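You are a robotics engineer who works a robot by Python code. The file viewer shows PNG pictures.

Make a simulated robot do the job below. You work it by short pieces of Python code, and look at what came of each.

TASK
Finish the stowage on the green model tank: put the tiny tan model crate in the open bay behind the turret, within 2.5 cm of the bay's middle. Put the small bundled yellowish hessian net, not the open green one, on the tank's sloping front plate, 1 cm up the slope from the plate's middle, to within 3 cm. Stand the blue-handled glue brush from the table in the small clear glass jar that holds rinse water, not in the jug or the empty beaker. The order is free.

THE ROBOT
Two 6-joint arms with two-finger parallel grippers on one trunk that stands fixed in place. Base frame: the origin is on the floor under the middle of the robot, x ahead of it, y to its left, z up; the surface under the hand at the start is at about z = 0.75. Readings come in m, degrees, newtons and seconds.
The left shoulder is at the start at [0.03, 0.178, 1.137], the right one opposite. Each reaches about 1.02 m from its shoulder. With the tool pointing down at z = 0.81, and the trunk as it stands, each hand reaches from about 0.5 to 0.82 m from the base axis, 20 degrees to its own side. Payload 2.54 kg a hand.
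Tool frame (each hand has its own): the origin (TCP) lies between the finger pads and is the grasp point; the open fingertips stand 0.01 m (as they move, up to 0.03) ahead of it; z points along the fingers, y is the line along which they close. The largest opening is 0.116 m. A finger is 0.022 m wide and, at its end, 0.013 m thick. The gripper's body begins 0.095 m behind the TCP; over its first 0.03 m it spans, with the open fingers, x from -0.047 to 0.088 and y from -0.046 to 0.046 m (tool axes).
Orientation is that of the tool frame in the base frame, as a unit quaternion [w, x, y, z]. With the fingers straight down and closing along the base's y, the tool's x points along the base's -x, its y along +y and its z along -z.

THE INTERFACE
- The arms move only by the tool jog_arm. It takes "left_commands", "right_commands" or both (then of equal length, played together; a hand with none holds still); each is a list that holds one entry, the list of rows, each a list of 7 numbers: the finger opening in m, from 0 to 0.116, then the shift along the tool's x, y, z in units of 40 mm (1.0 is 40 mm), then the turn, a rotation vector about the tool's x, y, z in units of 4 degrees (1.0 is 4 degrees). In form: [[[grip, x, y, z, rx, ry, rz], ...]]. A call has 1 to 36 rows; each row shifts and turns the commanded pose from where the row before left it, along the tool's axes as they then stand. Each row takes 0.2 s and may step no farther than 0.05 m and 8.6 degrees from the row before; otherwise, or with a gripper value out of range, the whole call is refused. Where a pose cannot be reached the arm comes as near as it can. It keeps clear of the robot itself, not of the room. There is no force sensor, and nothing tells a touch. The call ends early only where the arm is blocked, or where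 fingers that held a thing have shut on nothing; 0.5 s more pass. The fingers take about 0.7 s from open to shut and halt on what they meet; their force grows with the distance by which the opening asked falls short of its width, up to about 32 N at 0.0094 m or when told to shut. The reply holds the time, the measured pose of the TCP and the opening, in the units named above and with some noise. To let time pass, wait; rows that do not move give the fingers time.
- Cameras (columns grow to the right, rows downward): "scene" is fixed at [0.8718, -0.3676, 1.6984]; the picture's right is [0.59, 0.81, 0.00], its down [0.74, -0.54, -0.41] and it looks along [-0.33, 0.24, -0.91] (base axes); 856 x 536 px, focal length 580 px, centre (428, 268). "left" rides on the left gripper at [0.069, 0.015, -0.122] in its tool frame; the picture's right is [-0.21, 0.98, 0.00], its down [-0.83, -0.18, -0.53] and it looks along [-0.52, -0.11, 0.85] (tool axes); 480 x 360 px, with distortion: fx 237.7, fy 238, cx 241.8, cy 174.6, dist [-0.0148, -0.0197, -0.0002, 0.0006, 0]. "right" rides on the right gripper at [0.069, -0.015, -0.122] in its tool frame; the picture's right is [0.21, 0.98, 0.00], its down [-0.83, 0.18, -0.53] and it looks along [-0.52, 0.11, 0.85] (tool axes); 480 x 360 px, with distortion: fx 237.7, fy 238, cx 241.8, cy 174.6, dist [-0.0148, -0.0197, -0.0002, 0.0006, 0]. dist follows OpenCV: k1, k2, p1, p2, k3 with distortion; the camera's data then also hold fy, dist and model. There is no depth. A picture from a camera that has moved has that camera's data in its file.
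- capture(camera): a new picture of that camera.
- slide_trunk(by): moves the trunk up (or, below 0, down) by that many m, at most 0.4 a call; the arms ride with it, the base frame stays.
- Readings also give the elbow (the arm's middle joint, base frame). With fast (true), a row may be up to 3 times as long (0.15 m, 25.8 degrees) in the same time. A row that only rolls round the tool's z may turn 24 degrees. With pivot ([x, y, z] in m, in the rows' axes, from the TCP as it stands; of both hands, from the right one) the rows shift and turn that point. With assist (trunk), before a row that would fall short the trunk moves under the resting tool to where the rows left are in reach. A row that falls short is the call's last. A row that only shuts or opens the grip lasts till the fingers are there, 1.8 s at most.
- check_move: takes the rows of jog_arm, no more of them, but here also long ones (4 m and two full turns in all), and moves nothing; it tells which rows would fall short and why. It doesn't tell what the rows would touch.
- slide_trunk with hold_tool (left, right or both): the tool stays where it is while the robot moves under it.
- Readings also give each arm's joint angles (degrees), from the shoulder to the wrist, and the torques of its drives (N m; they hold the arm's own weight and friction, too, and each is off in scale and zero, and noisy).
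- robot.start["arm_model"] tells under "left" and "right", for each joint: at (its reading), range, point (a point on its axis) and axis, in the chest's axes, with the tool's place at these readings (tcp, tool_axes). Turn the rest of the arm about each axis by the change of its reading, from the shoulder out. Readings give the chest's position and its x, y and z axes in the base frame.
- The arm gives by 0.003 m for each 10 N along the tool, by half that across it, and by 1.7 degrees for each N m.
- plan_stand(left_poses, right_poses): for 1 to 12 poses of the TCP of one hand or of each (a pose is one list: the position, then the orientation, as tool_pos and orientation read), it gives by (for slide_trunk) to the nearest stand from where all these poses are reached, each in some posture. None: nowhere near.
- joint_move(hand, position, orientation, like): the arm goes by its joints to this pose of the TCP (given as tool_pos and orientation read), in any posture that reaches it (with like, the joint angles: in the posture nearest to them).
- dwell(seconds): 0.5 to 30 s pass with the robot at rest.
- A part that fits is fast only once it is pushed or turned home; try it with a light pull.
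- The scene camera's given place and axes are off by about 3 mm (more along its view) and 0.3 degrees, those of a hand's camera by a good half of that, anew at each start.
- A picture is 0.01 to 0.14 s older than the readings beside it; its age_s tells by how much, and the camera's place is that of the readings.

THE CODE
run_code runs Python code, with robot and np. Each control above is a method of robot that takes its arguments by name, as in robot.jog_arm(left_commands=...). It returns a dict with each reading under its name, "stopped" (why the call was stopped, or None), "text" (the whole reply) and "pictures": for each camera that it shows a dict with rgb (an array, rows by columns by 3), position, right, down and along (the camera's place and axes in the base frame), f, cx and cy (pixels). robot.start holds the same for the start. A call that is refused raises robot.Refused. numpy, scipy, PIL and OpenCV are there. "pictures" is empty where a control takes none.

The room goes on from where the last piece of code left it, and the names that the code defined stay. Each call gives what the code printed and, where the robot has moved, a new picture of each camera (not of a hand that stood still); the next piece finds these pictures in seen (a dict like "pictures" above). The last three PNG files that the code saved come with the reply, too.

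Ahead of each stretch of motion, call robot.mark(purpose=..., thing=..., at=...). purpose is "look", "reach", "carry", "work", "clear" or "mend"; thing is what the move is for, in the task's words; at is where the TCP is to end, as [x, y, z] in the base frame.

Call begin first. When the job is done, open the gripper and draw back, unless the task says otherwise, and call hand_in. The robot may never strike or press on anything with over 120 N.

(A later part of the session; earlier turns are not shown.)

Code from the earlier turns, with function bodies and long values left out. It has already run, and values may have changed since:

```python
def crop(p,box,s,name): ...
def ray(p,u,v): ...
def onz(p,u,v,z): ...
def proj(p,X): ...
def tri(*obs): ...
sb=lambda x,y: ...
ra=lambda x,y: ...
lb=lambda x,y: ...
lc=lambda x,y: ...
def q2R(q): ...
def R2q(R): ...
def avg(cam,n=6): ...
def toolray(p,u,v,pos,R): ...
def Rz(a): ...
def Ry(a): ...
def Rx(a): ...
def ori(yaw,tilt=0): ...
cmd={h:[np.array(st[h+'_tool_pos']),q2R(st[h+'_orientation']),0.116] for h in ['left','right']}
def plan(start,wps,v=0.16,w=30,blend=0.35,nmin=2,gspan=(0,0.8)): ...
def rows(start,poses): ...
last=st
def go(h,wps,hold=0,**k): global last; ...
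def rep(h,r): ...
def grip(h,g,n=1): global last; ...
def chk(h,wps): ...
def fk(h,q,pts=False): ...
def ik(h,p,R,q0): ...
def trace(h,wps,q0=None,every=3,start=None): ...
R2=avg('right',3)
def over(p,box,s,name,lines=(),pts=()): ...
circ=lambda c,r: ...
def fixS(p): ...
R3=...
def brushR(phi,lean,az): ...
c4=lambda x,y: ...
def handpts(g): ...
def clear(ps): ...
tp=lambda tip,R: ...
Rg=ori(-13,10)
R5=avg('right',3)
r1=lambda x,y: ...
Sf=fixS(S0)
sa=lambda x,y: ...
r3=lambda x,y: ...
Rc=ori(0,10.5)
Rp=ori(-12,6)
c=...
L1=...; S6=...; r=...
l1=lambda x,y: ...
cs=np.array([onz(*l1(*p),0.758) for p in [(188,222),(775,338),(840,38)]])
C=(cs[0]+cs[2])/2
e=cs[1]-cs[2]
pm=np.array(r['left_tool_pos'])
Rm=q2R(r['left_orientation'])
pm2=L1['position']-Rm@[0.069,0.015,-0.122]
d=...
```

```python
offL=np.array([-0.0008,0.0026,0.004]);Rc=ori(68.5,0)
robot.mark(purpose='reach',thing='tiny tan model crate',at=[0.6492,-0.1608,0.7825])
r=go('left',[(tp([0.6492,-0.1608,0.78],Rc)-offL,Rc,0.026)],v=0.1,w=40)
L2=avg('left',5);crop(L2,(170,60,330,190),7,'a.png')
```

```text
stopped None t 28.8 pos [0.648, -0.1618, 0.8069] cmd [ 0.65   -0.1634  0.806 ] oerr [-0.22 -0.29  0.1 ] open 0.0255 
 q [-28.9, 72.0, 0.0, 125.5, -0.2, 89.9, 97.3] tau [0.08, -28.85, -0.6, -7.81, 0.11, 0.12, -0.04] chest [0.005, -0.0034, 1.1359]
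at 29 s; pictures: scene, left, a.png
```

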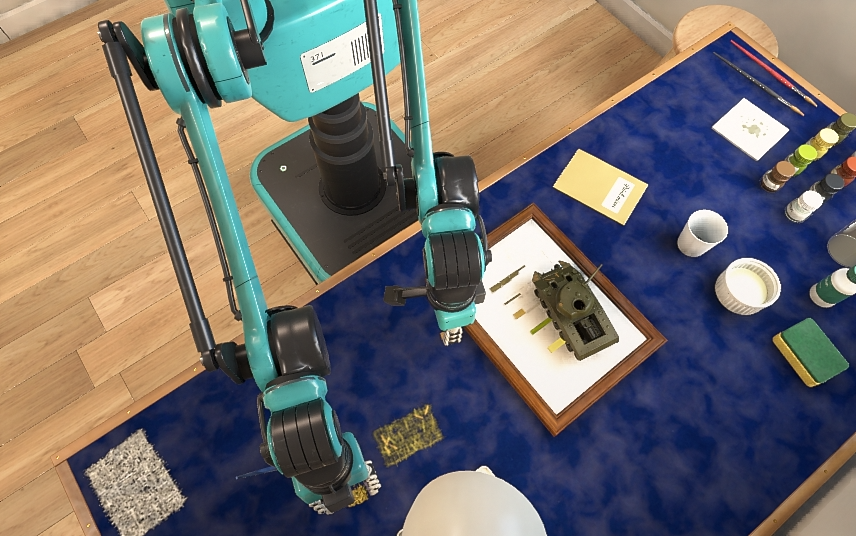

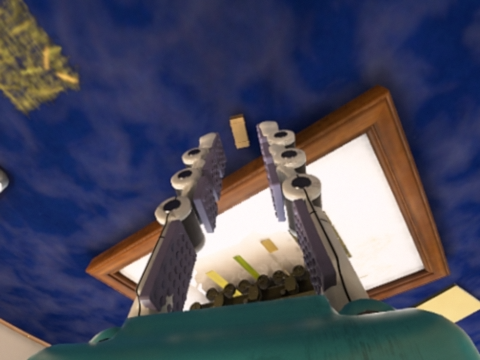

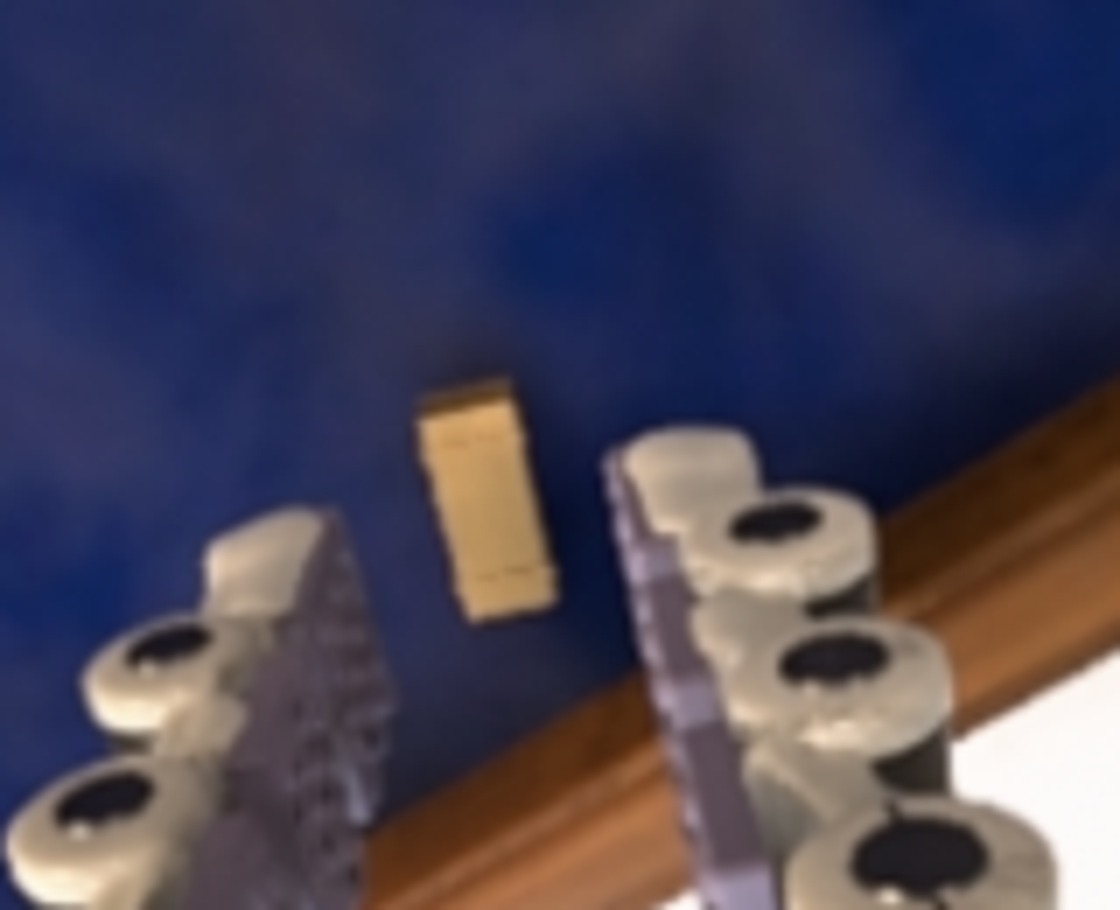

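```python
l2=lambda x,y:(L2,170+x/7,60+y/7)
print(tri(l1(188,222),l2(415,420)),tri(l1(775,338),l2(470,625)),tri(l1(840,38),l2(558,604)))
cs=np.array([onz(*l2(*p),0.758) for p in [(415,420),(514,396),(558,604),(470,625)]]);print(cs.round(4),cs.mean(0))
print('foot',onz(*l2(510,374),0.75),onz(*l2(510,374),0.751))
pm2=L2['position']-Rc@[0.069,0.015,-0.122];print(pm2,Rc.T@(cs.mean(0)-pm2))
```

```text
(array([ 0.6503, -0.1743,  0.7559]), [0.0004, 0.0004]) (array([ 0.6594, -0.151 ,  0.756 ]), [0.0002, 0.0002]) (array([ 0.6496, -0.1471,  0.7551]), [0.0004, 0.0004])
[[ 0.6501 -0.1749  0.758 ]
 [ 0.64   -0.1712  0.758 ]
 [ 0.6493 -0.1485  0.758 ]
 [ 0.659  -0.1519  0.758 ]] [ 0.64958998 -0.16161143  0.758     ]
foot [ 0.640431   -0.17120726  0.75      ] [ 0.64025518 -0.17148051  0.751     ]
[ 0.64834485 -0.16119871  0.8062    ] [-0.00007234 -0.00130976  0.0482    ]
at 29 s; pictures: none, as the robot has not moved
```

```python
robot.mark(purpose='reach',thing='tiny tan model crate',at=[0.6494,-0.1614,0.782])
r=go('left',[(cmd['left'][0]+[0.0012,-0.0002,-0.025],Rc,0.026)],v=0.06)
r=grip('left',0.005)
L3=avg('left',4);crop(L3,(170,60,330,190),7,'a.png')
```

```text
stopped None t 30.3 pos [0.6505, -0.163, 0.7826] cmd [ 0.6512 -0.1636  0.781 ] oerr [-0.22 -0.29  0.1 ] open 0.0255 
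 q [-28.8, 75.2, 0.0, 126.8, -0.2, 90.0, 97.2] tau [0.31, -28.7, -0.74, -7.21, 0.03, -0.03, -0.09] chest [0.005, -0.0034, 1.1359]
stopped None t 31.7 pos [0.6493, -0.1608, 0.7827] cmd [ 0.6512 -0.1636  0.781 ] oerr [ 0.13 -0.19  0.1 ] open 0.0105 
 q [-28.8, 74.8, 0.0, 127.3, -0.2, 89.6, 97.2] tau [0.2, -29.23, -0.73, -7.49, 0.07, 0.06, -0.1] chest [0.005, -0.0033, 1.1359]
at 32 s; pictures: scene, left, a.png
```

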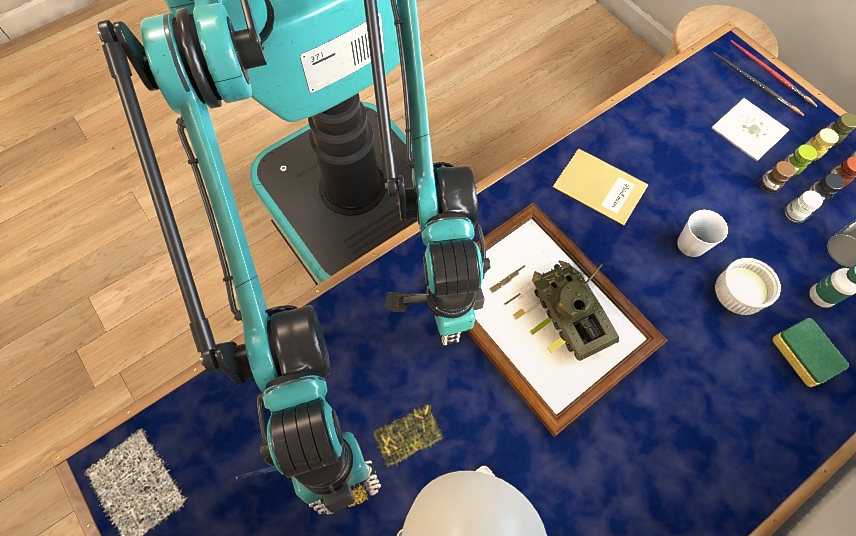

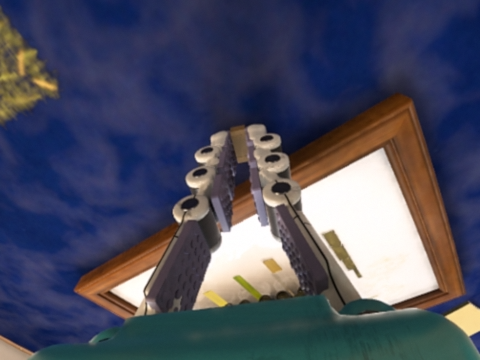

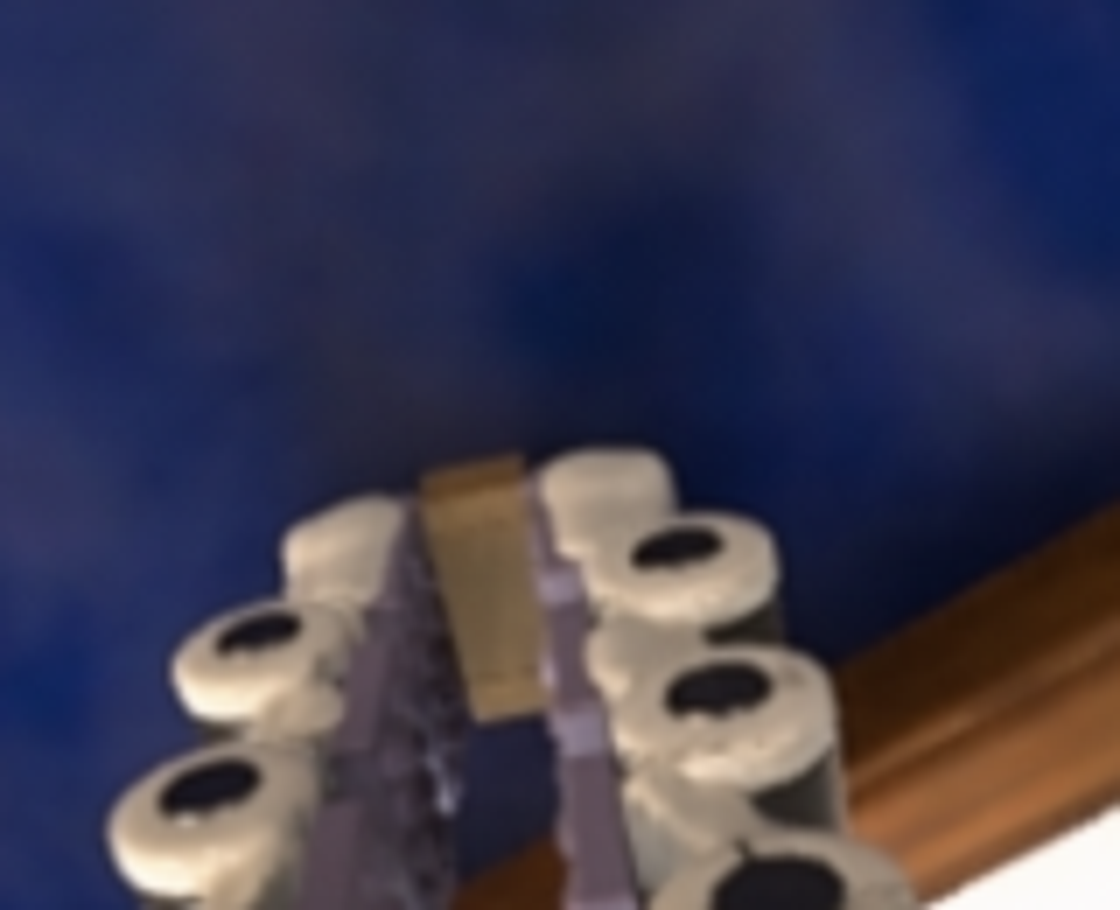

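```python
offL=np.array([-0.0013,0.002,0.002])
for t in [3,4,5,6]:
    Rp=ori(-12,t)
    wps=[(tp([0.652,-0.16,0.825],Rc)-offL,ori(55,0),0.005),(tp([0.775,-0.03,0.85],Rp)-offL,Rp,0.005),(tp([0.790,0.0165,0.832],Rp)-offL,Rp,0.005)]
    c=chk('left',wps+[(tp([0.795,0.0165,0.80],Rp)-offL,Rp,0.005)])
    if 'every row' in c['text']: break
print(t,[(p+R[:,2]*0.03).round(3).tolist() for p,R,g in plan(cmd['left'],wps,v=0.14,w=45)])
robot.mark(purpose='carry',thing='tiny tan model crate to the open bay behind the turret',at=[float(x) for x in tp([0.789,0.0165,0.806],Rp)])
r=go('left',wps,v=0.14,w=45)
L4=avg('left',5);S7=fixS(avg('scene',3));crop(L4,(140,0,340,220),5,'a.png');crop(S7,(530,270,650,390),9,'b.png')
```

```text
every row is in reach
3 [[0.651, -0.163, 0.76], [0.652, -0.163, 0.779], [0.653, -0.162, 0.806], [0.661, -0.154, 0.823], [0.676, -0.138, 0.828], [0.693, -0.12, 0.831], [0.709, -0.103, 0.834], [0.725, -0.086, 0.838], [0.742, -0.068, 0.841], [0.758, -0.051, 0.844], [0.773, -0.033, 0.846], [0.783, -0.01, 0.84], [0.789, 0.006, 0.833], [0.791, 0.014, 0.83]]
Traceback (most recent call last):
  File "code24", line 10, in <module>
    r=go('left',wps,v=0.14,w=45)
  File "code5", line 36, in go
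    r=robot.jog_arm(**{h+'_commands':[rows(cmd[h],ps)]});last=r
Refused: row 5 steps farther than a row can; nothing moved
at 32 s; pictures: scene
```

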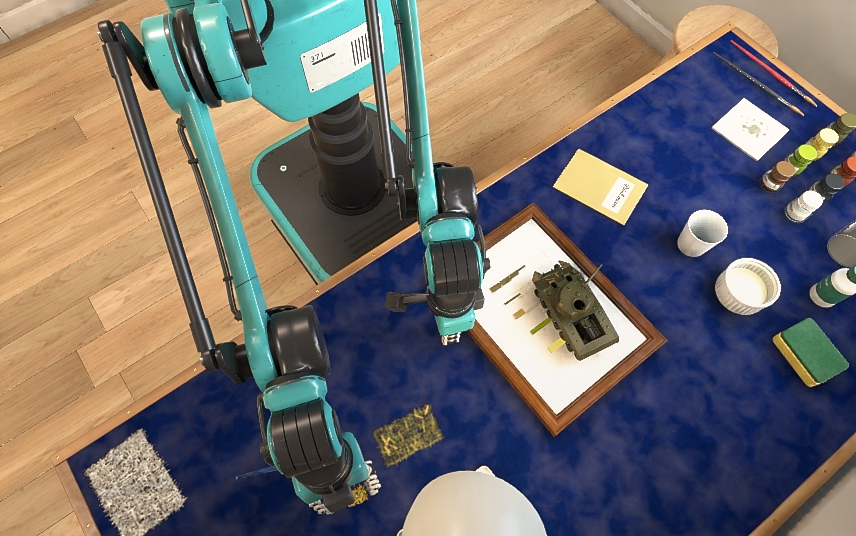

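```python
Rp=ori(-12,3.5)
wps=[(tp([0.652,-0.16,0.825],Rc)-offL,ori(55,0),0.005),(tp([0.778,-0.03,0.858],Rp)-offL,Rp,0.005),(tp([0.790,0.0165,0.835],Rp)-offL,Rp,0.005)]
r=go('left',wps,v=0.13,w=38)
L4=avg('left',5);S7=fixS(avg('scene',3));crop(L4,(140,0,340,220),5,'a.png');crop(S7,(530,270,650,390),9,'b.png')
```

```text
stopped None t 35.5 pos [0.79, 0.0162, 0.8651] cmd [0.7895 0.0149 0.8629] oerr [0.1  0.03 0.06] open 0.0105 
 q [-12.0, 77.6, 0.0, 107.6, 0.0, 86.2, -0.1] tau [0.35, -31.2, -0.74, -8.94, 0.13, -0.03, -0.07] chest [0.0056, -0.0019, 1.1349]
at 36 s; pictures: scene, left, a.png, b.png
```

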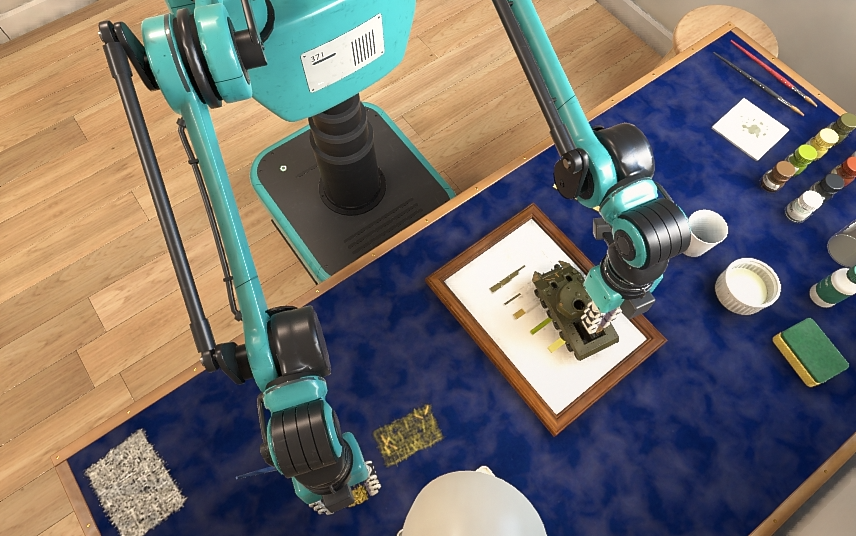

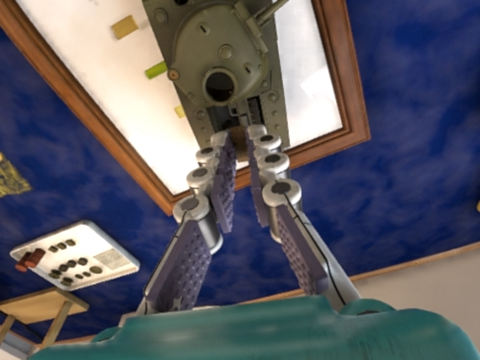

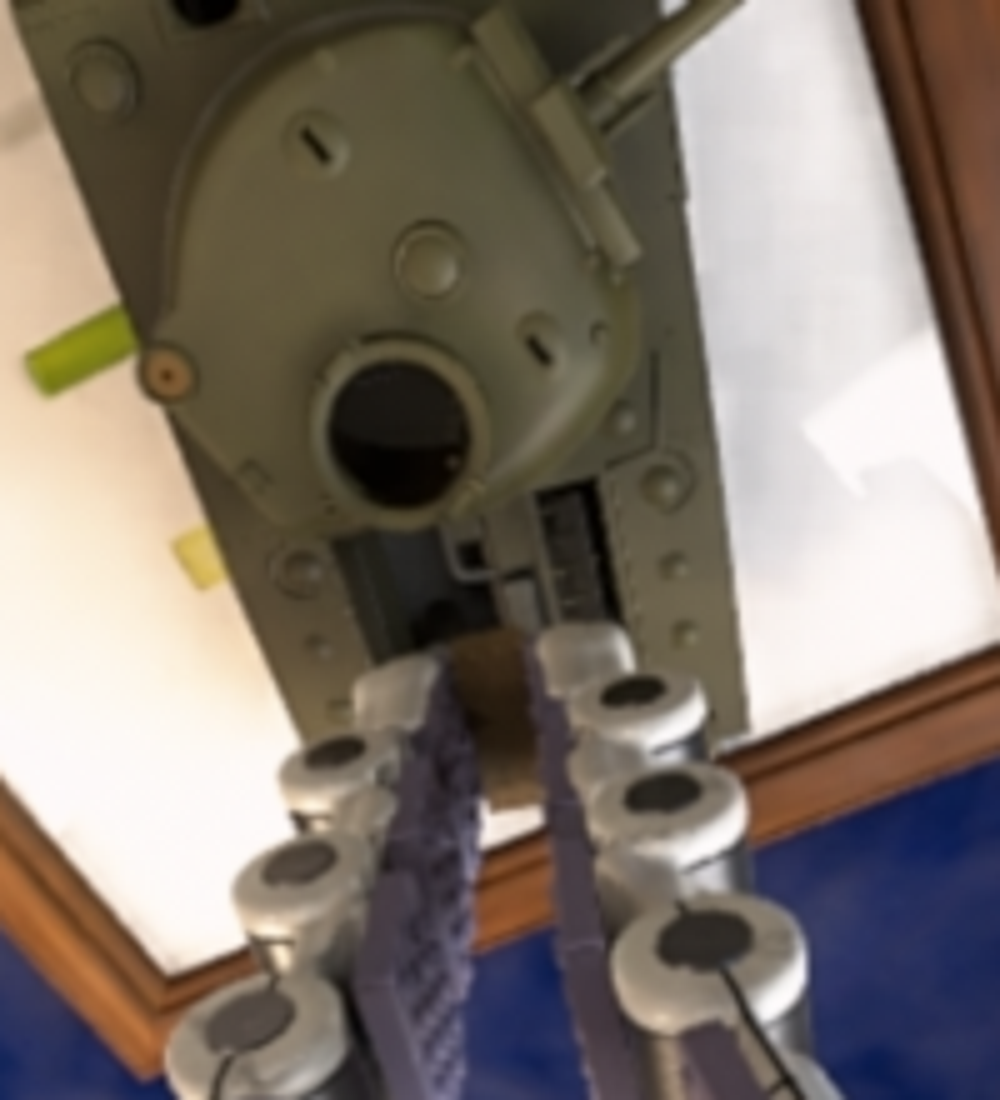

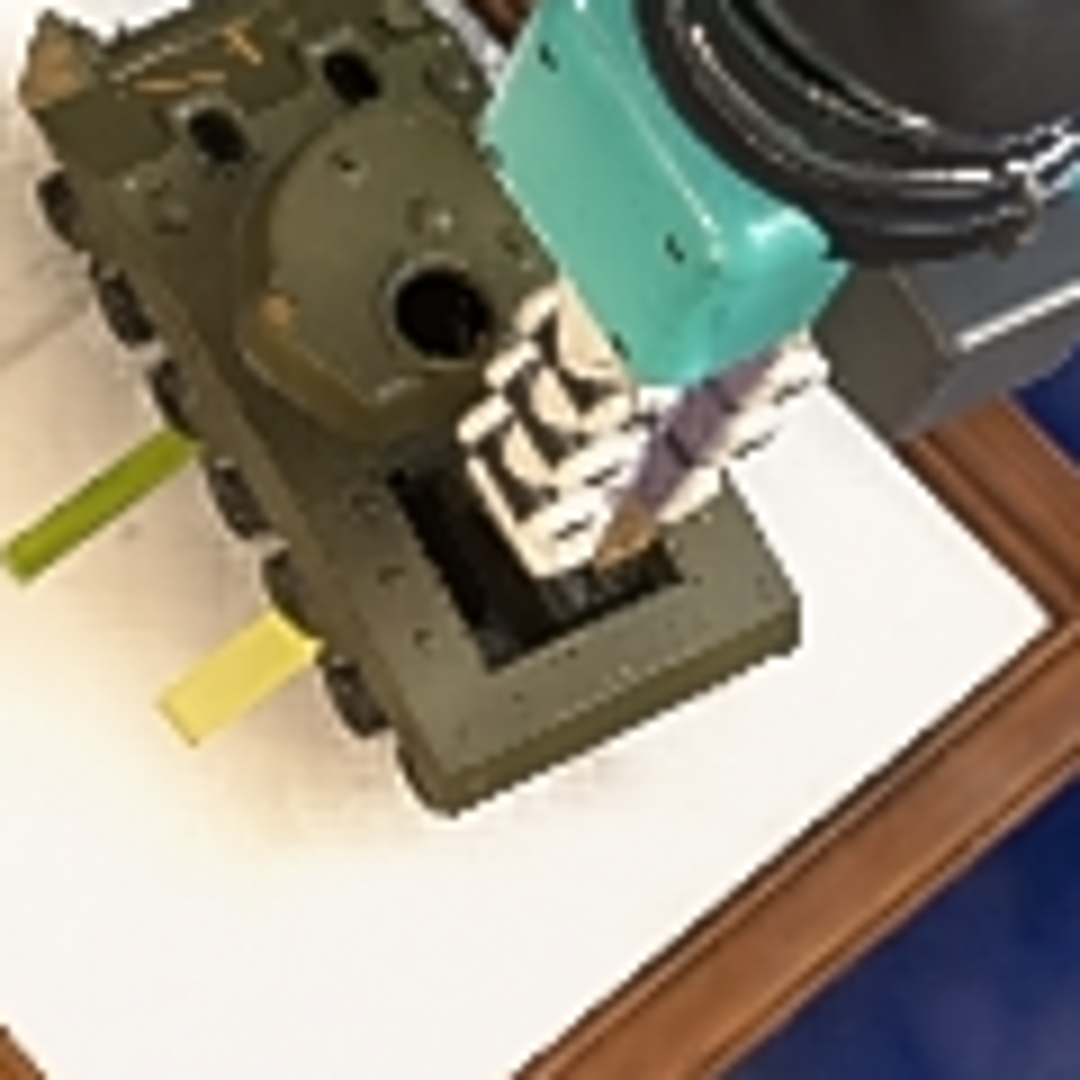

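```python
l4=lambda x,y:(L4,140+x/5,y/5)
se=lambda x,y:(Sf,560+x/18,300+y/18)
r3b=lambda x,y:(R3,405+x/18,75+y/18)
print('capR',tri(l4(303,570),se(185,462)),tri(l4(303,570),r3b(668,285)))
print('capL',tri(l4(666,481),se(722,225)),tri(l4(666,481),r3b(660,445)))
print('boltR',tri(l4(318,645),se(240,613)),tri(l4(318,645),r3b(505,255)))
print('boltL',tri(l4(675,566),se(785,362)),tri(l4(675,566),r3b(540,425)))
print('boltL2',tri(l4(684,632),se(858,480)),tri(l4(684,632),r3b(420,408)))
print('bayFL',tri(l4(597,476),se(608,235)),tri(l4(597,476),r3b(718,412)))
print('hatch',tri(l4(399,434),sa(594,509)),tri(l4(399,434),r3b(890,585)))
print('engine step',tri(l4(515,575),se(530,492)))
print('pipe',tri(l4(462,578),se(440,495)))
print('vent',tri(l4(430,259),sa(586,445)),tri(l4(430,259),lb(628,715)))
pm2=L4['position']-Rp@[0.069,0.015,-0.122];print(pm2,pm2+Rp[:,2]*0.03)
for n,o,z in [('edgeL',l4(622,615),0.8055),('edgeR',l4(372,665),0.8055),('edgeL0',l4(597,476),0.8075),('edgeR0',l4(330,542),0.8075),('eng',l4(520,600),0.801)]:
    X=onz(*o,z);print(n,X,Rz(12)@(X-pm2-Rp[:,2]*0.03))
crop(L4,(195,85,275,165),12,'a.png')
```

```text
capR (array([ 0.7671, -0.0053,  0.8093]), [0.0005, 0.0005]) (array([ 0.7669, -0.005 ,  0.8091]), [0.0006, 0.0006])
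capL (array([0.7784, 0.0495, 0.8076]), [0.0, 0.0]) (array([0.7792, 0.0494, 0.8082]), [0.0009, 0.0009])
boltR (array([ 0.78  , -0.01  ,  0.8068]), [0.0001, 0.0001]) (array([ 0.7795, -0.0097,  0.8072]), [0.0004, 0.0004])
boltL (array([0.7915, 0.046 , 0.8063]), [0.0004, 0.0004]) (array([0.791 , 0.0464, 0.8071]), [0.0004, 0.0004])
boltL2 (array([0.8032, 0.0439, 0.8051]), [0.0, 0.0]) (array([0.8022, 0.044 , 0.8059]), [0.0007, 0.0007])
bayFL (array([0.7732, 0.0405, 0.8081]), [0.0002, 0.0002]) (array([0.7733, 0.0406, 0.8077]), [0.0002, 0.0002])
hatch (array([0.7512, 0.021 , 0.8295]), [0.0001, 0.0001]) (array([0.7503, 0.0214, 0.8305]), [0.0008, 0.0008])
engine step (array([0.7859, 0.0222, 0.7982]), [0.0001, 0.0001])
pipe (array([0.7817, 0.0145, 0.8006]), [0.0001, 0.0001])
vent (array([0.7356, 0.0331, 0.8262]), [0.0001, 0.0001]) (array([0.7352, 0.0322, 0.8294]), [0.0013, 0.0013])
[0.78943279 0.01846013 0.8647399 ] [0.79122422 0.01807935 0.83479586]
edgeL [0.79622849 0.03589646 0.8055    ] [ 0.00119052  0.01846821 -0.02929586]
edgeR [ 0.78726207 -0.00419482  0.8055    ] [ 0.00075548 -0.0226112  -0.02929586]
edgeL0 [0.77355074 0.04059212 0.8075    ] [-0.02196795  0.01834629 -0.02729586]
edgeR0 [0.76590414 0.00026188 0.8075    ] [-0.02106232 -0.02269245 -0.02729586]
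eng [0.78891465 0.0215276  0.801     ] [-0.00297604  0.00289272 -0.03379586]
at 36 s; pictures: a.png
```

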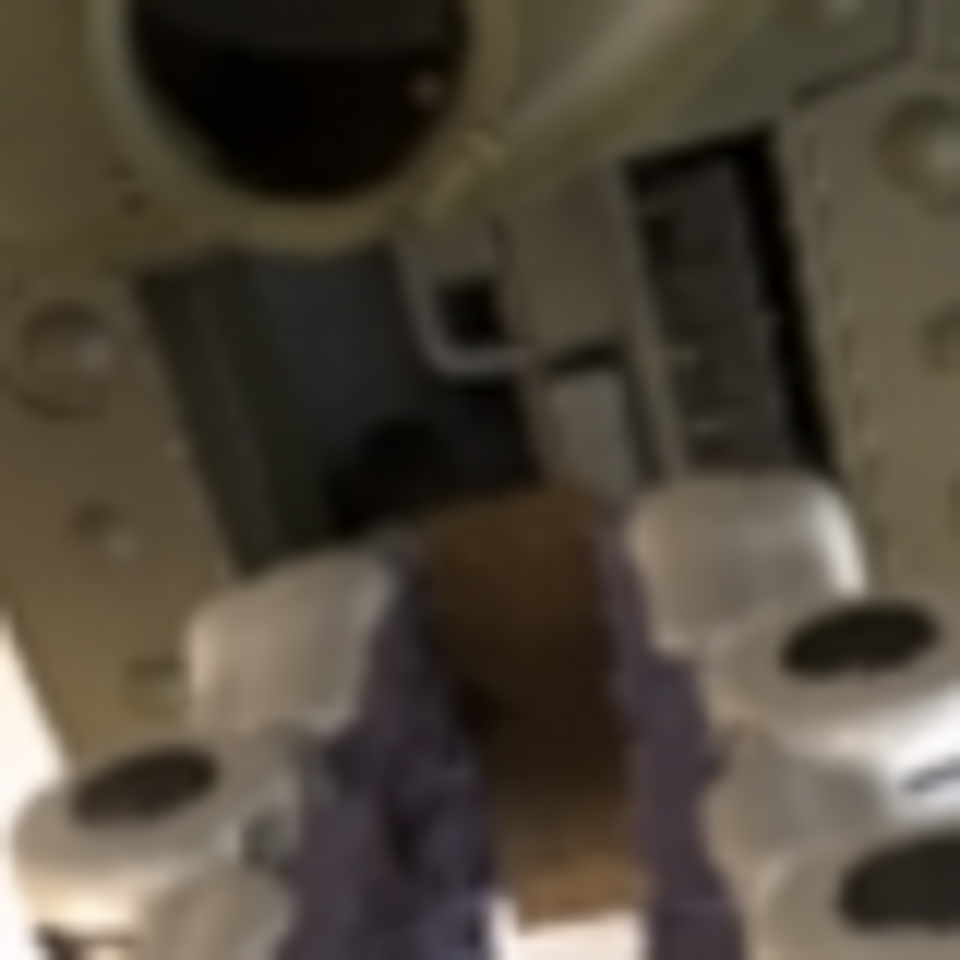

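```python
w=cmd['left'][0]+Rz(-12)@np.array([-0.002,0.002,-0.028])
robot.mark(purpose='carry',thing='tiny tan model crate into the open bay behind the turret',at=[float(x) for x in w+offL])
r=go('left',[(w,Rp,0.005)],v=0.04)
L5=avg('left',4);crop(L5,(170,70,310,190),8,'a.png');print(L5['position']-Rp@[0.069,0.015,-0.152])
```

```text
stopped None t 37.2 pos [0.7855, 0.0186, 0.8364] cmd [0.788  0.0173 0.8349] oerr [0.1  0.03 0.17] open 0.0105 
 q [-11.9, 79.5, 0.0, 110.6, 0.0, 86.3, -0.3] tau [0.37, -30.78, -0.57, -8.44, 0.07, -0.14, -0.09] chest [0.0056, -0.0019, 1.1349]
[0.78862422 0.01937935 0.80779586]
at 37 s; pictures: scene, left, a.png
```

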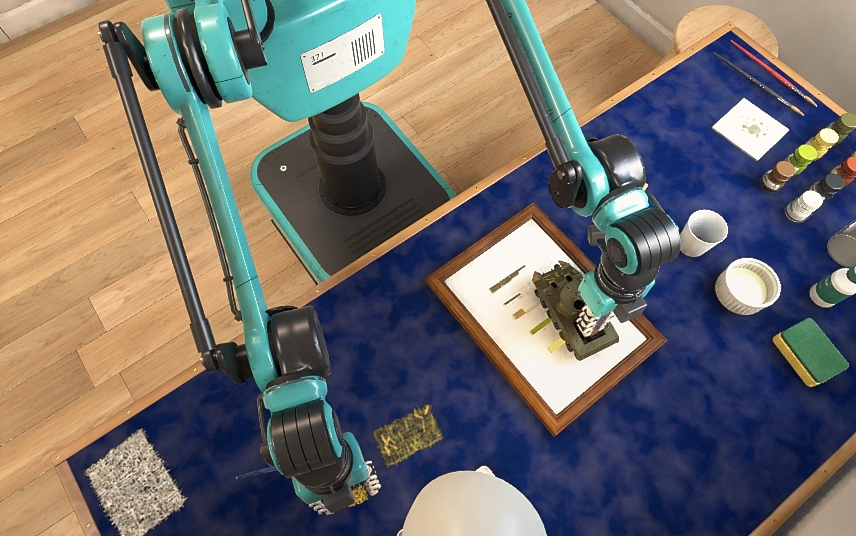

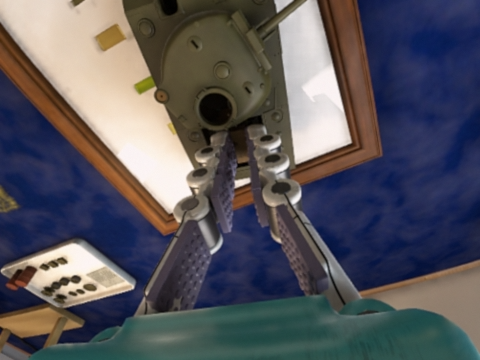

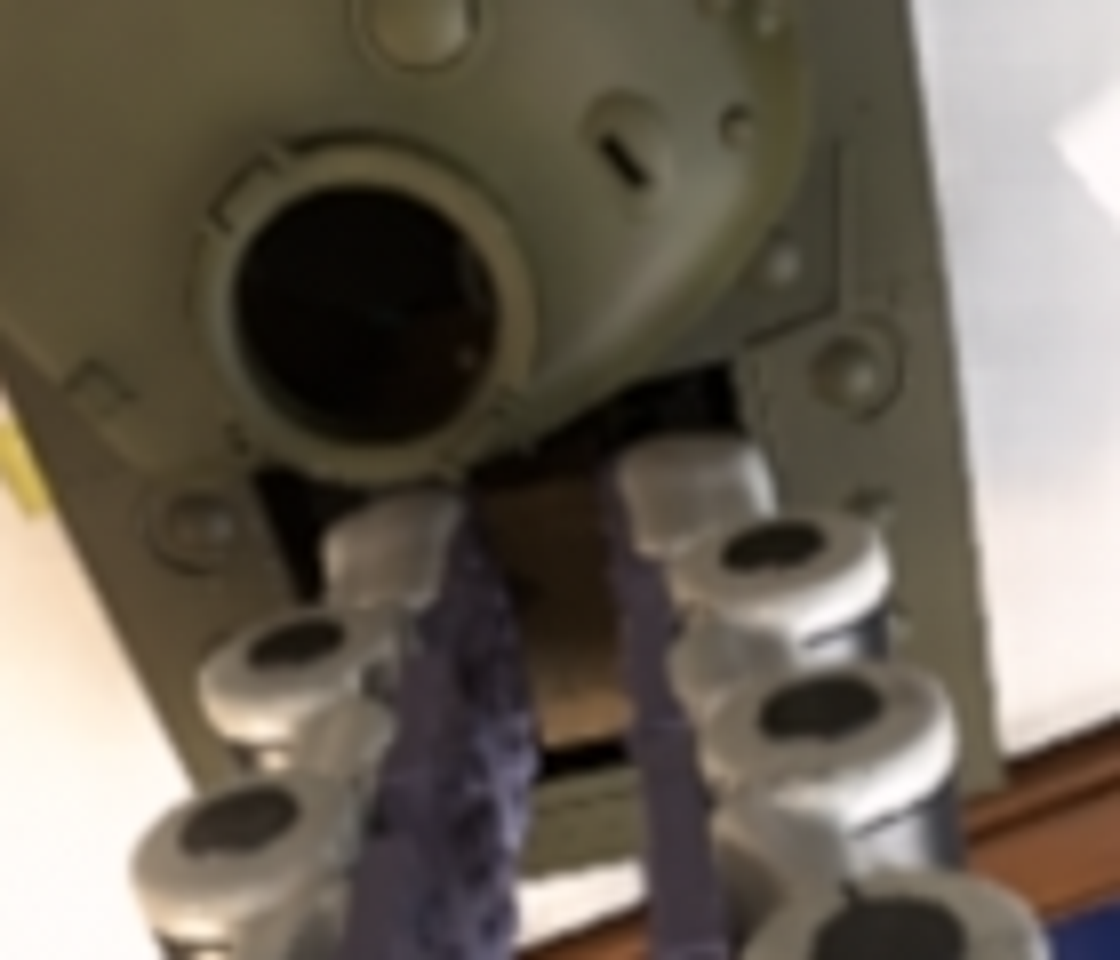

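```python
w2=tp([0.735,0.05,0.875],Rp)
robot.mark(purpose='clear',thing='tiny tan model crate',at=[float(x) for x in w2])
r=grip('left',0.015)
r=go('left',[(cmd['left'][0]+[0,0,0.055],Rp,0.015),(w2,Rp,0.05)],v=0.1)
L6=avg('left',5);S8=fixS(avg('scene',5));crop(L6,(130,0,330,200),5,'a.png');crop(S8,(520,250,640,370),9,'b.png')
```

```text
stopped None t 37.7 pos [0.7851, 0.0188, 0.8365] cmd [0.788  0.0173 0.8349] oerr [0.11 0.15 0.17] open 0.0144 
 q [-11.9, 79.4, 0.0, 110.7, 0.0, 86.3, -0.3] tau [0.71, -31.42, -0.9, -8.73, -0.07, -0.02, -0.1] chest [0.0056, -0.0019, 1.1349]
stopped None t 40.0 pos [0.7308, 0.0509, 0.9072] cmd [0.7332 0.0504 0.9049] oerr [-0.04 -0.18  0.18] open 0.0494 
 q [-10.3, 60.1, 0.0, 118.9, 0.0, 86.2, -1.9] tau [0.54, -28.4, -0.83, -8.45, -0.04, -0.06, -0.07] chest [0.0053, -0.0018, 1.1349]
at 40 s; pictures: scene, left, a.png, b.png
```

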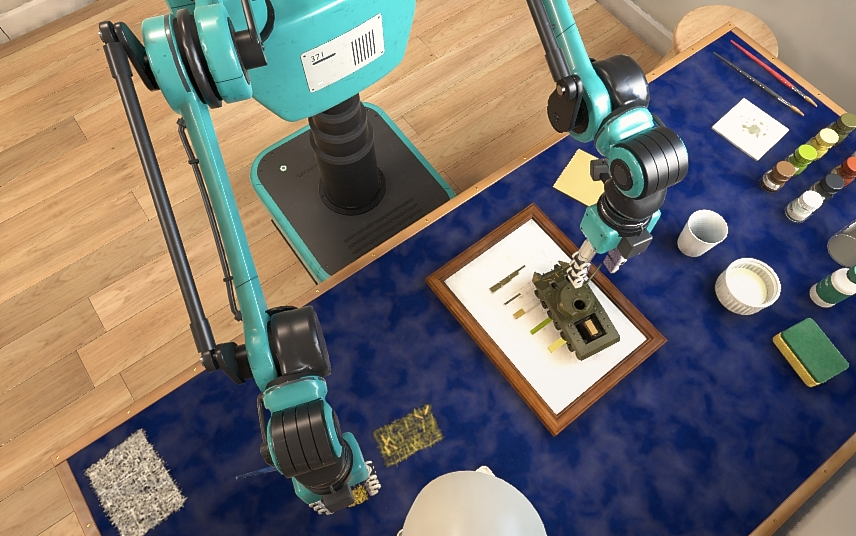

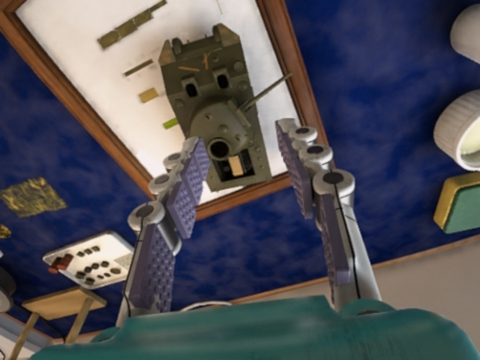

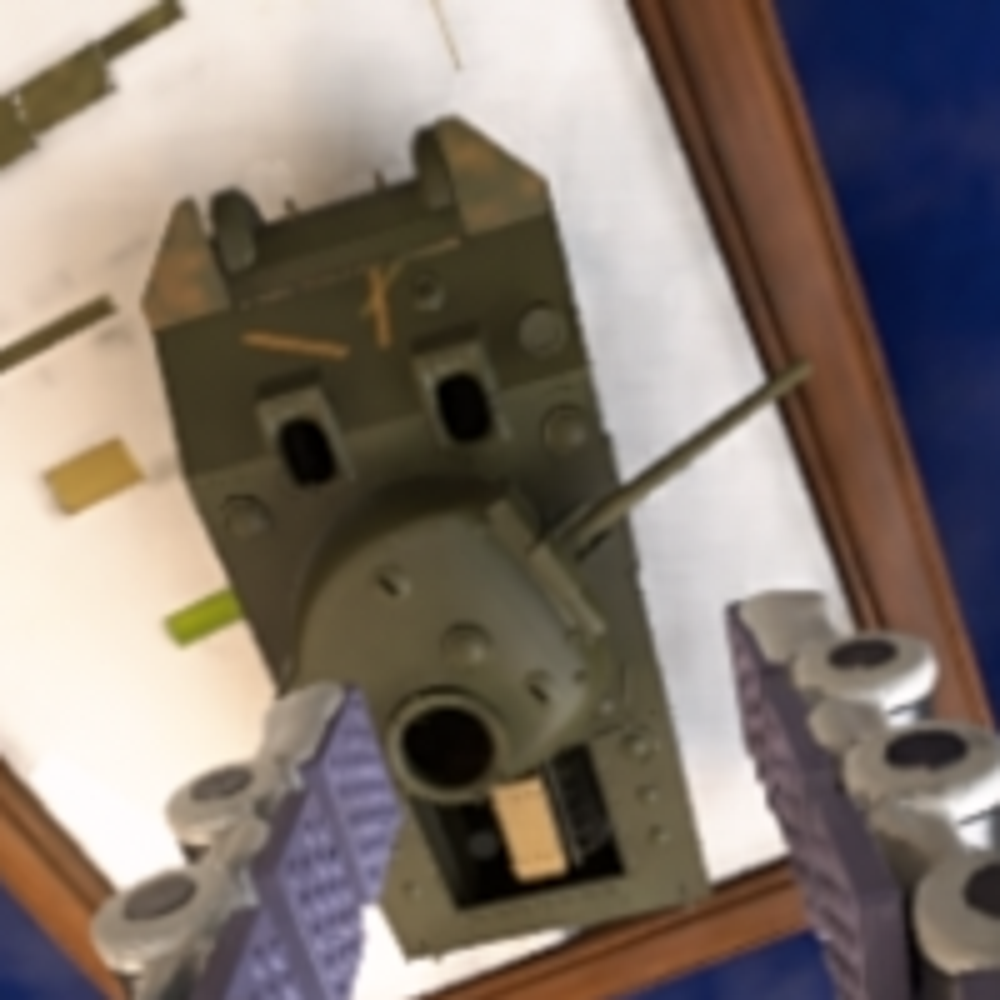

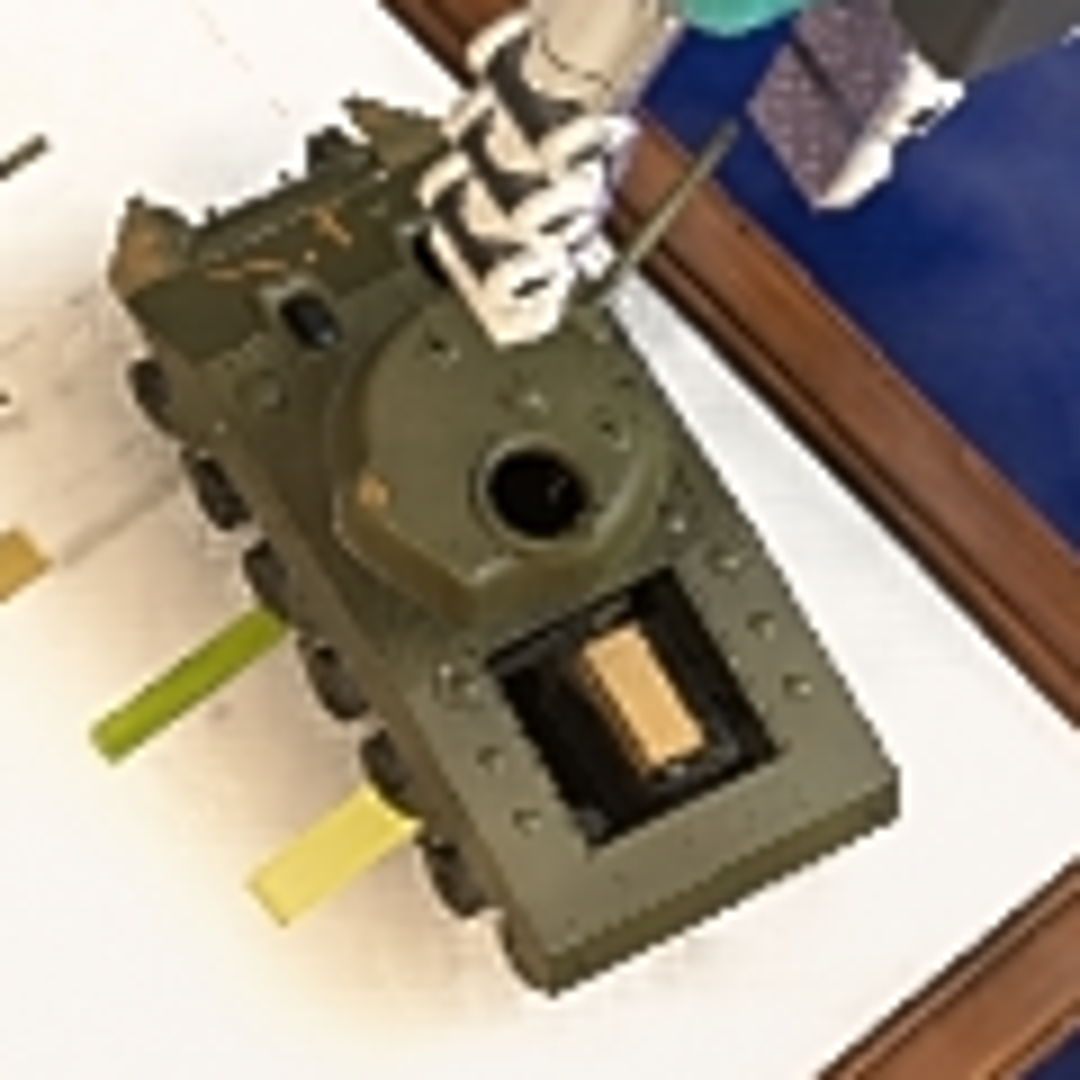

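```python
l6=lambda x,y:(L6,130+x/5,y/5)
sg=lambda x,y:(Sf,522+x/16,252+y/16)
s8=lambda x,y:(S8,520+x/9,250+y/9)
F={}
for n,a,b in [('botR',l6(153,332),sg(183,488)),('botL',l6(550,207),sg(785,215)),('botRi',l6(232,308),sg(305,440)),('botLi',l6(466,236),sg(665,275)),('topR',l6(187,478),sg(305,608)),('topL',l6(582,365),sg(905,335)),('mk1a',l6(245,338),sg(370,440)),('mk1b',l6(348,352),sg(530,423)),('mk2b',l6(384,347),sg(590,397)),('hatchR',l6(307,452),sg(513,527)),('hatchL',l6(464,407),sg(750,425)),('hoodRo',l6(257,405),sg(430,485)),('hoodRi',l6(318,385),sg(520,450)),('hoodLi',l6(414,358),sg(665,378)),('hoodLo',l6(478,338),sg(750,340))]:
    X,e=tri(a,b);F[n]=X;print(n,X,e,(Rz(12)@(X-[0.69,0.035,0])).round(4))
print('crate',tri(l6(541,878),s8(678,757)))
R7=avg('right',4);crop(R7,(190,70,310,170),9,'a.png')
print(last['right_tool_pos'],cmd['right'][0],R7['position']-Rg@[0.069,-0.015,-0.122])
crop(L1,(5,180,65,230),16,'b.png')
crop(L6,(150,15,260,110),10,'c.png')
```

```text
botR [0.6714 0.001  0.7964] [0.0002, 0.0002] [-0.0111 -0.0371  0.7964]
botL [0.6842 0.0738 0.795 ] [0.0006, 0.0006] [-0.0137  0.0367  0.795 ]
botRi [0.6743 0.0156 0.7949] [0.0001, 0.0001] [-0.0113 -0.0222  0.7949]
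botLi [0.6821 0.0587 0.7952] [0.0005, 0.0005] [-0.0127  0.0215  0.7952]
topR [ 0.6929 -0.0031  0.8106] [0.0009, 0.0009] [ 0.0108 -0.0367  0.8106]
topL [0.7058 0.0686 0.8089] [0.0006, 0.0006] [0.0085 0.0362 0.8089]
mk1a [0.6795 0.0175 0.8028] [0.0006, 0.0006] [-0.0066 -0.0193  0.8028]
mk1b [0.6885 0.0324 0.8031] [0.0001, 0.0001] [-0.0009 -0.0029  0.8031]
mk2b [0.6902 0.0388 0.8045] [0.0001, 0.0001] [-0.0006  0.0038  0.8045]
hatchR [0.6984 0.0194 0.812 ] [0.0002, 0.0002] [ 0.0115 -0.0135  0.812 ]
hatchL [0.7037 0.0476 0.8102] [0.0, 0.0] [0.0108 0.0152 0.8102]
hoodRo [0.6888 0.0157 0.8108] [0.0006, 0.0006] [ 0.0028 -0.0191  0.8108]
hoodRi [0.6908 0.0266 0.8089] [0.0007, 0.0007] [ 0.0025 -0.0081  0.8089]
hoodLi [0.6938 0.0439 0.8097] [0.0007, 0.0007] [0.0019 0.0095 0.8097]
hoodLo [0.6956 0.0548 0.8079] [0.0005, 0.0005] [0.0014 0.0205 0.8079]
crate (array([0.801 , 0.017 , 0.8099]), [0.0001, 0.0001])
[0.7671, -0.4287, 0.8228] [ 0.76622407 -0.42722813  0.82454423] [ 0.76722651 -0.42903587  0.82213518]
at 40 s; pictures: a.png, b.png, c.png
```

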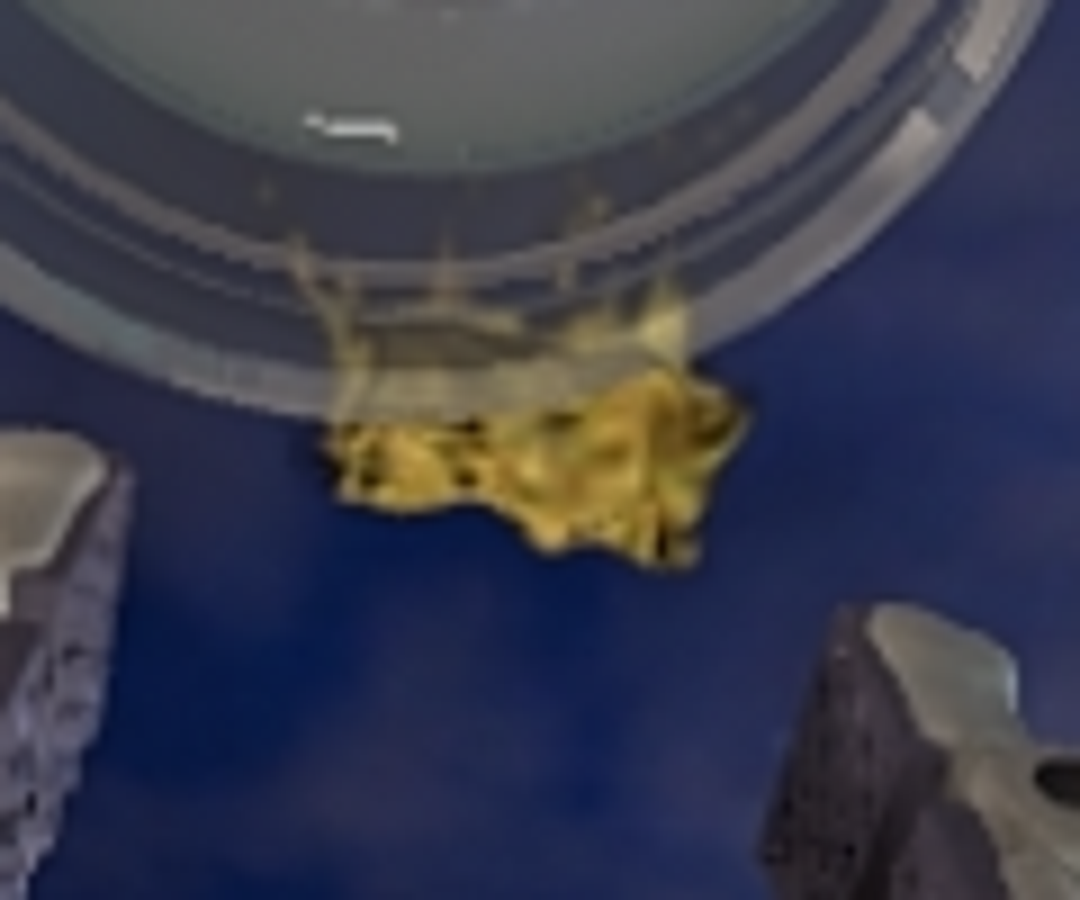

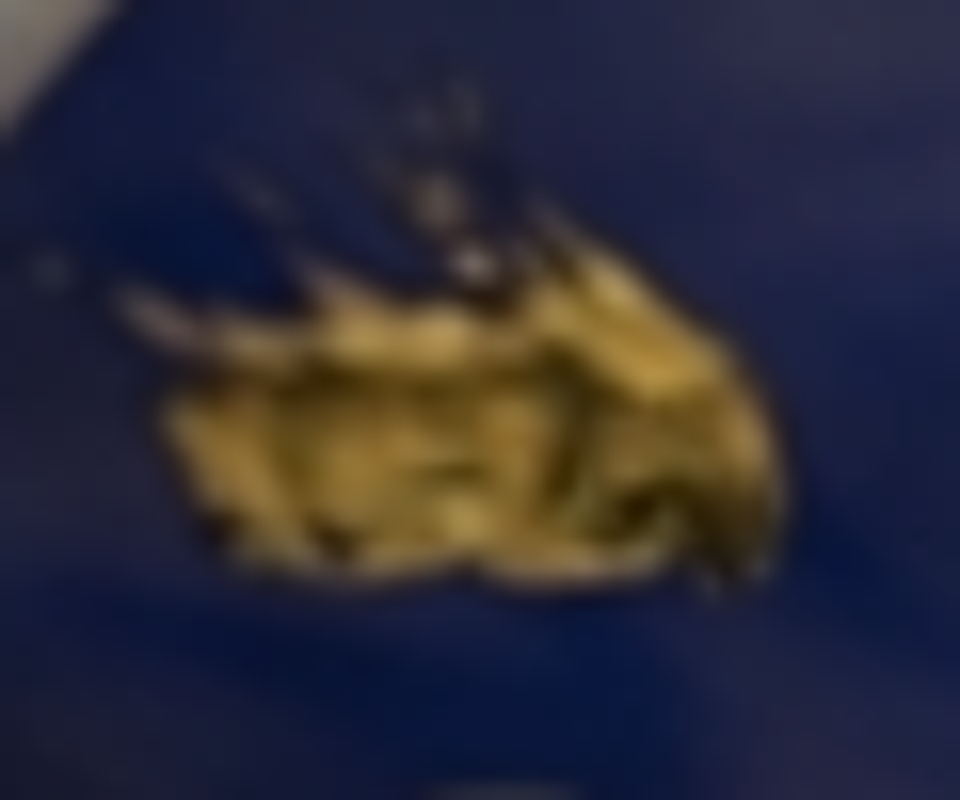

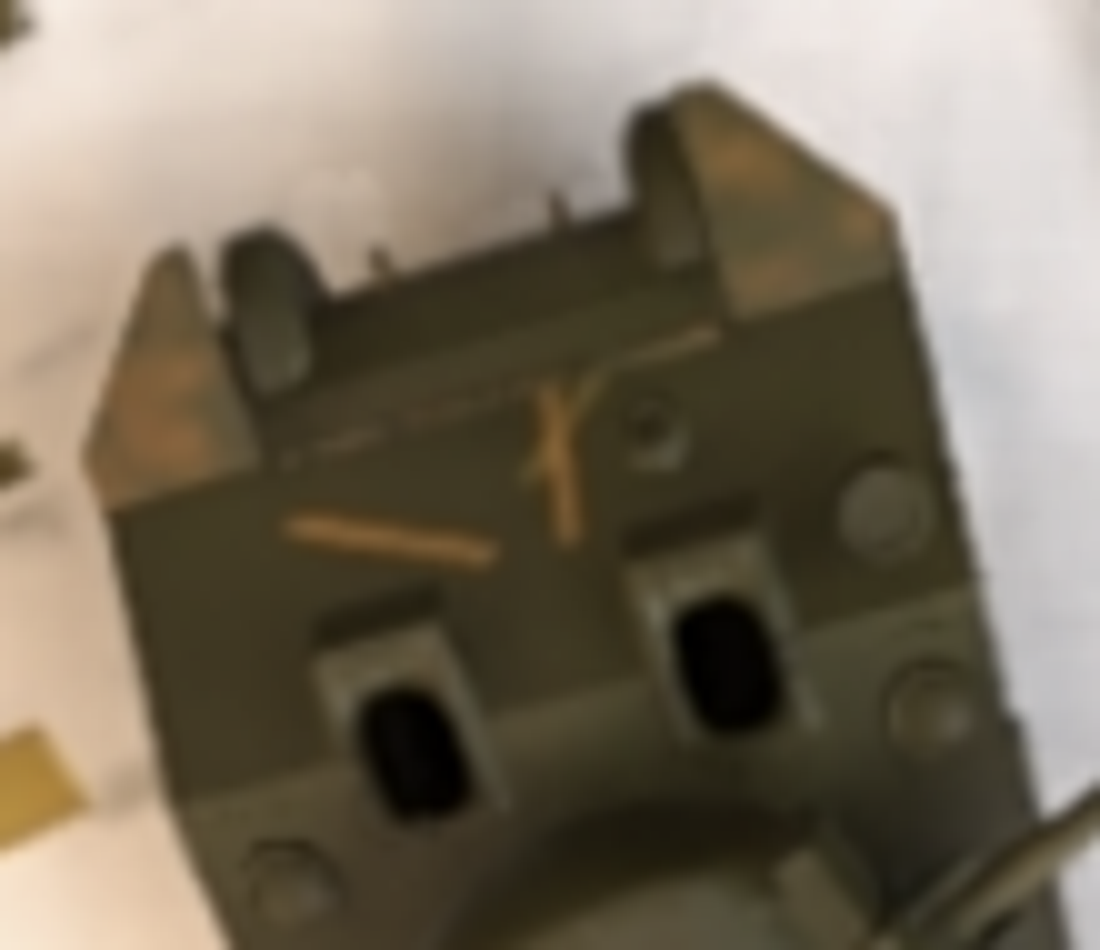

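```python
r7=lambda x,y:(R7,190+x/9,70+y/9)
r5=lambda x,y:(R5,270+x/12,y/12)
l1b=lambda x,y:(L1,5+x/16,180+y/16)
tipR=R7['position']-Rg@[0.069,-0.015,-0.152];print(tipR)
def sh(n,t): print(n,t,(Rz(13)@(t[0]-[tipR[0],tipR[1],0])).round(4))
sh('peakR',tri(c4(415,690),r5(375,228),r7(347,497)))
sh('dark',tri(c4(428,625),r5(425,187),r7(368,478)))
sh('bump',tri(c4(580,640),r5(595,138),r7(550,545)))
sh('cornerL',tri(c4(750,565),r5(770,75),r7(690,560)))
sh('spike',tri(c4(262,512),r5(255,68),r7(295,250)))
for n,o,z in [('frontL',r7(685,310),0.752),('frontR',r7(345,310),0.752),('L',r7(748,420),0.753),('R',r7(325,440),0.756)]:
    sh(n,(onz(*o,z).round(4),))
```

```text
[ 0.77230244 -0.43020774  0.79259095]
peakR (array([ 0.7776, -0.4445,  0.7562]), [0.0006, 0.0015, 0.0018]) [ 0.0084 -0.0127  0.7562]
dark (array([ 0.7755, -0.4406,  0.7564]), [0.0019, 0.0018, 0.0016]) [ 0.0055 -0.0094  0.7564]
bump (array([ 0.783 , -0.4279,  0.7562]), [0.004, 0.0011, 0.0035]) [0.0099 0.0047 0.7562]
cornerL (array([ 0.7859, -0.4139,  0.7568]), [0.0031, 0.0007, 0.0025]) [0.0096 0.0189 0.7568]
spike (array([ 0.7592, -0.4468,  0.7483]), [0.0027, 0.0036, 0.001]) [-0.009  -0.0191  0.7483]
frontL (array([ 0.7628, -0.4129,  0.752 ]),) [-0.0132  0.0147  0.752 ]
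frontR (array([ 0.7628, -0.4431,  0.752 ]),) [-0.0064 -0.0147  0.752 ]
L (array([ 0.773 , -0.4067,  0.753 ]),) [-0.0046  0.0231  0.753 ]
R (array([ 0.7735, -0.4452,  0.756 ]),) [ 0.0045 -0.0143  0.756 ]
at 40 s; pictures: none, as the robot has not moved
```

```python
w=np.array([0.56,0.32,1.0])
robot.mark(purpose='clear',thing='tiny tan model crate',at=[float(x) for x in w])
r=go('left',[(w,ori(0,0),0.116)],v=0.2)
R8=avg('right',3);tipR2=R8['position']-Rg@[0.069,-0.015,-0.152]
same=np.abs(R8['rgb'][105:135,225:275].astype(float)-R7['rgb'][105:135,225:275]).mean();print(tipR2,r['right_tool_pos'],same)
crop(R8,(190,70,310,170),9,'a.png')
```

```text
stopped None t 42.6 pos [0.5604, 0.3217, 1.0016] cmd [0.56 0.32 1.  ] oerr [-0.11 -0.    0.23] open 0.116 
 q [15.4, 30.7, 0.0, 126.0, 0.0, 89.7, -15.6] tau [0.71, -20.65, -0.76, -7.75, -0.05, 0.09, -0.08] chest [0.0041, -0.0009, 1.1359]
[ 0.77240244 -0.42950774  0.79289095] [0.7672, -0.4281, 0.8231] 6.831111111111111
at 43 s; pictures: scene, left, a.png
```

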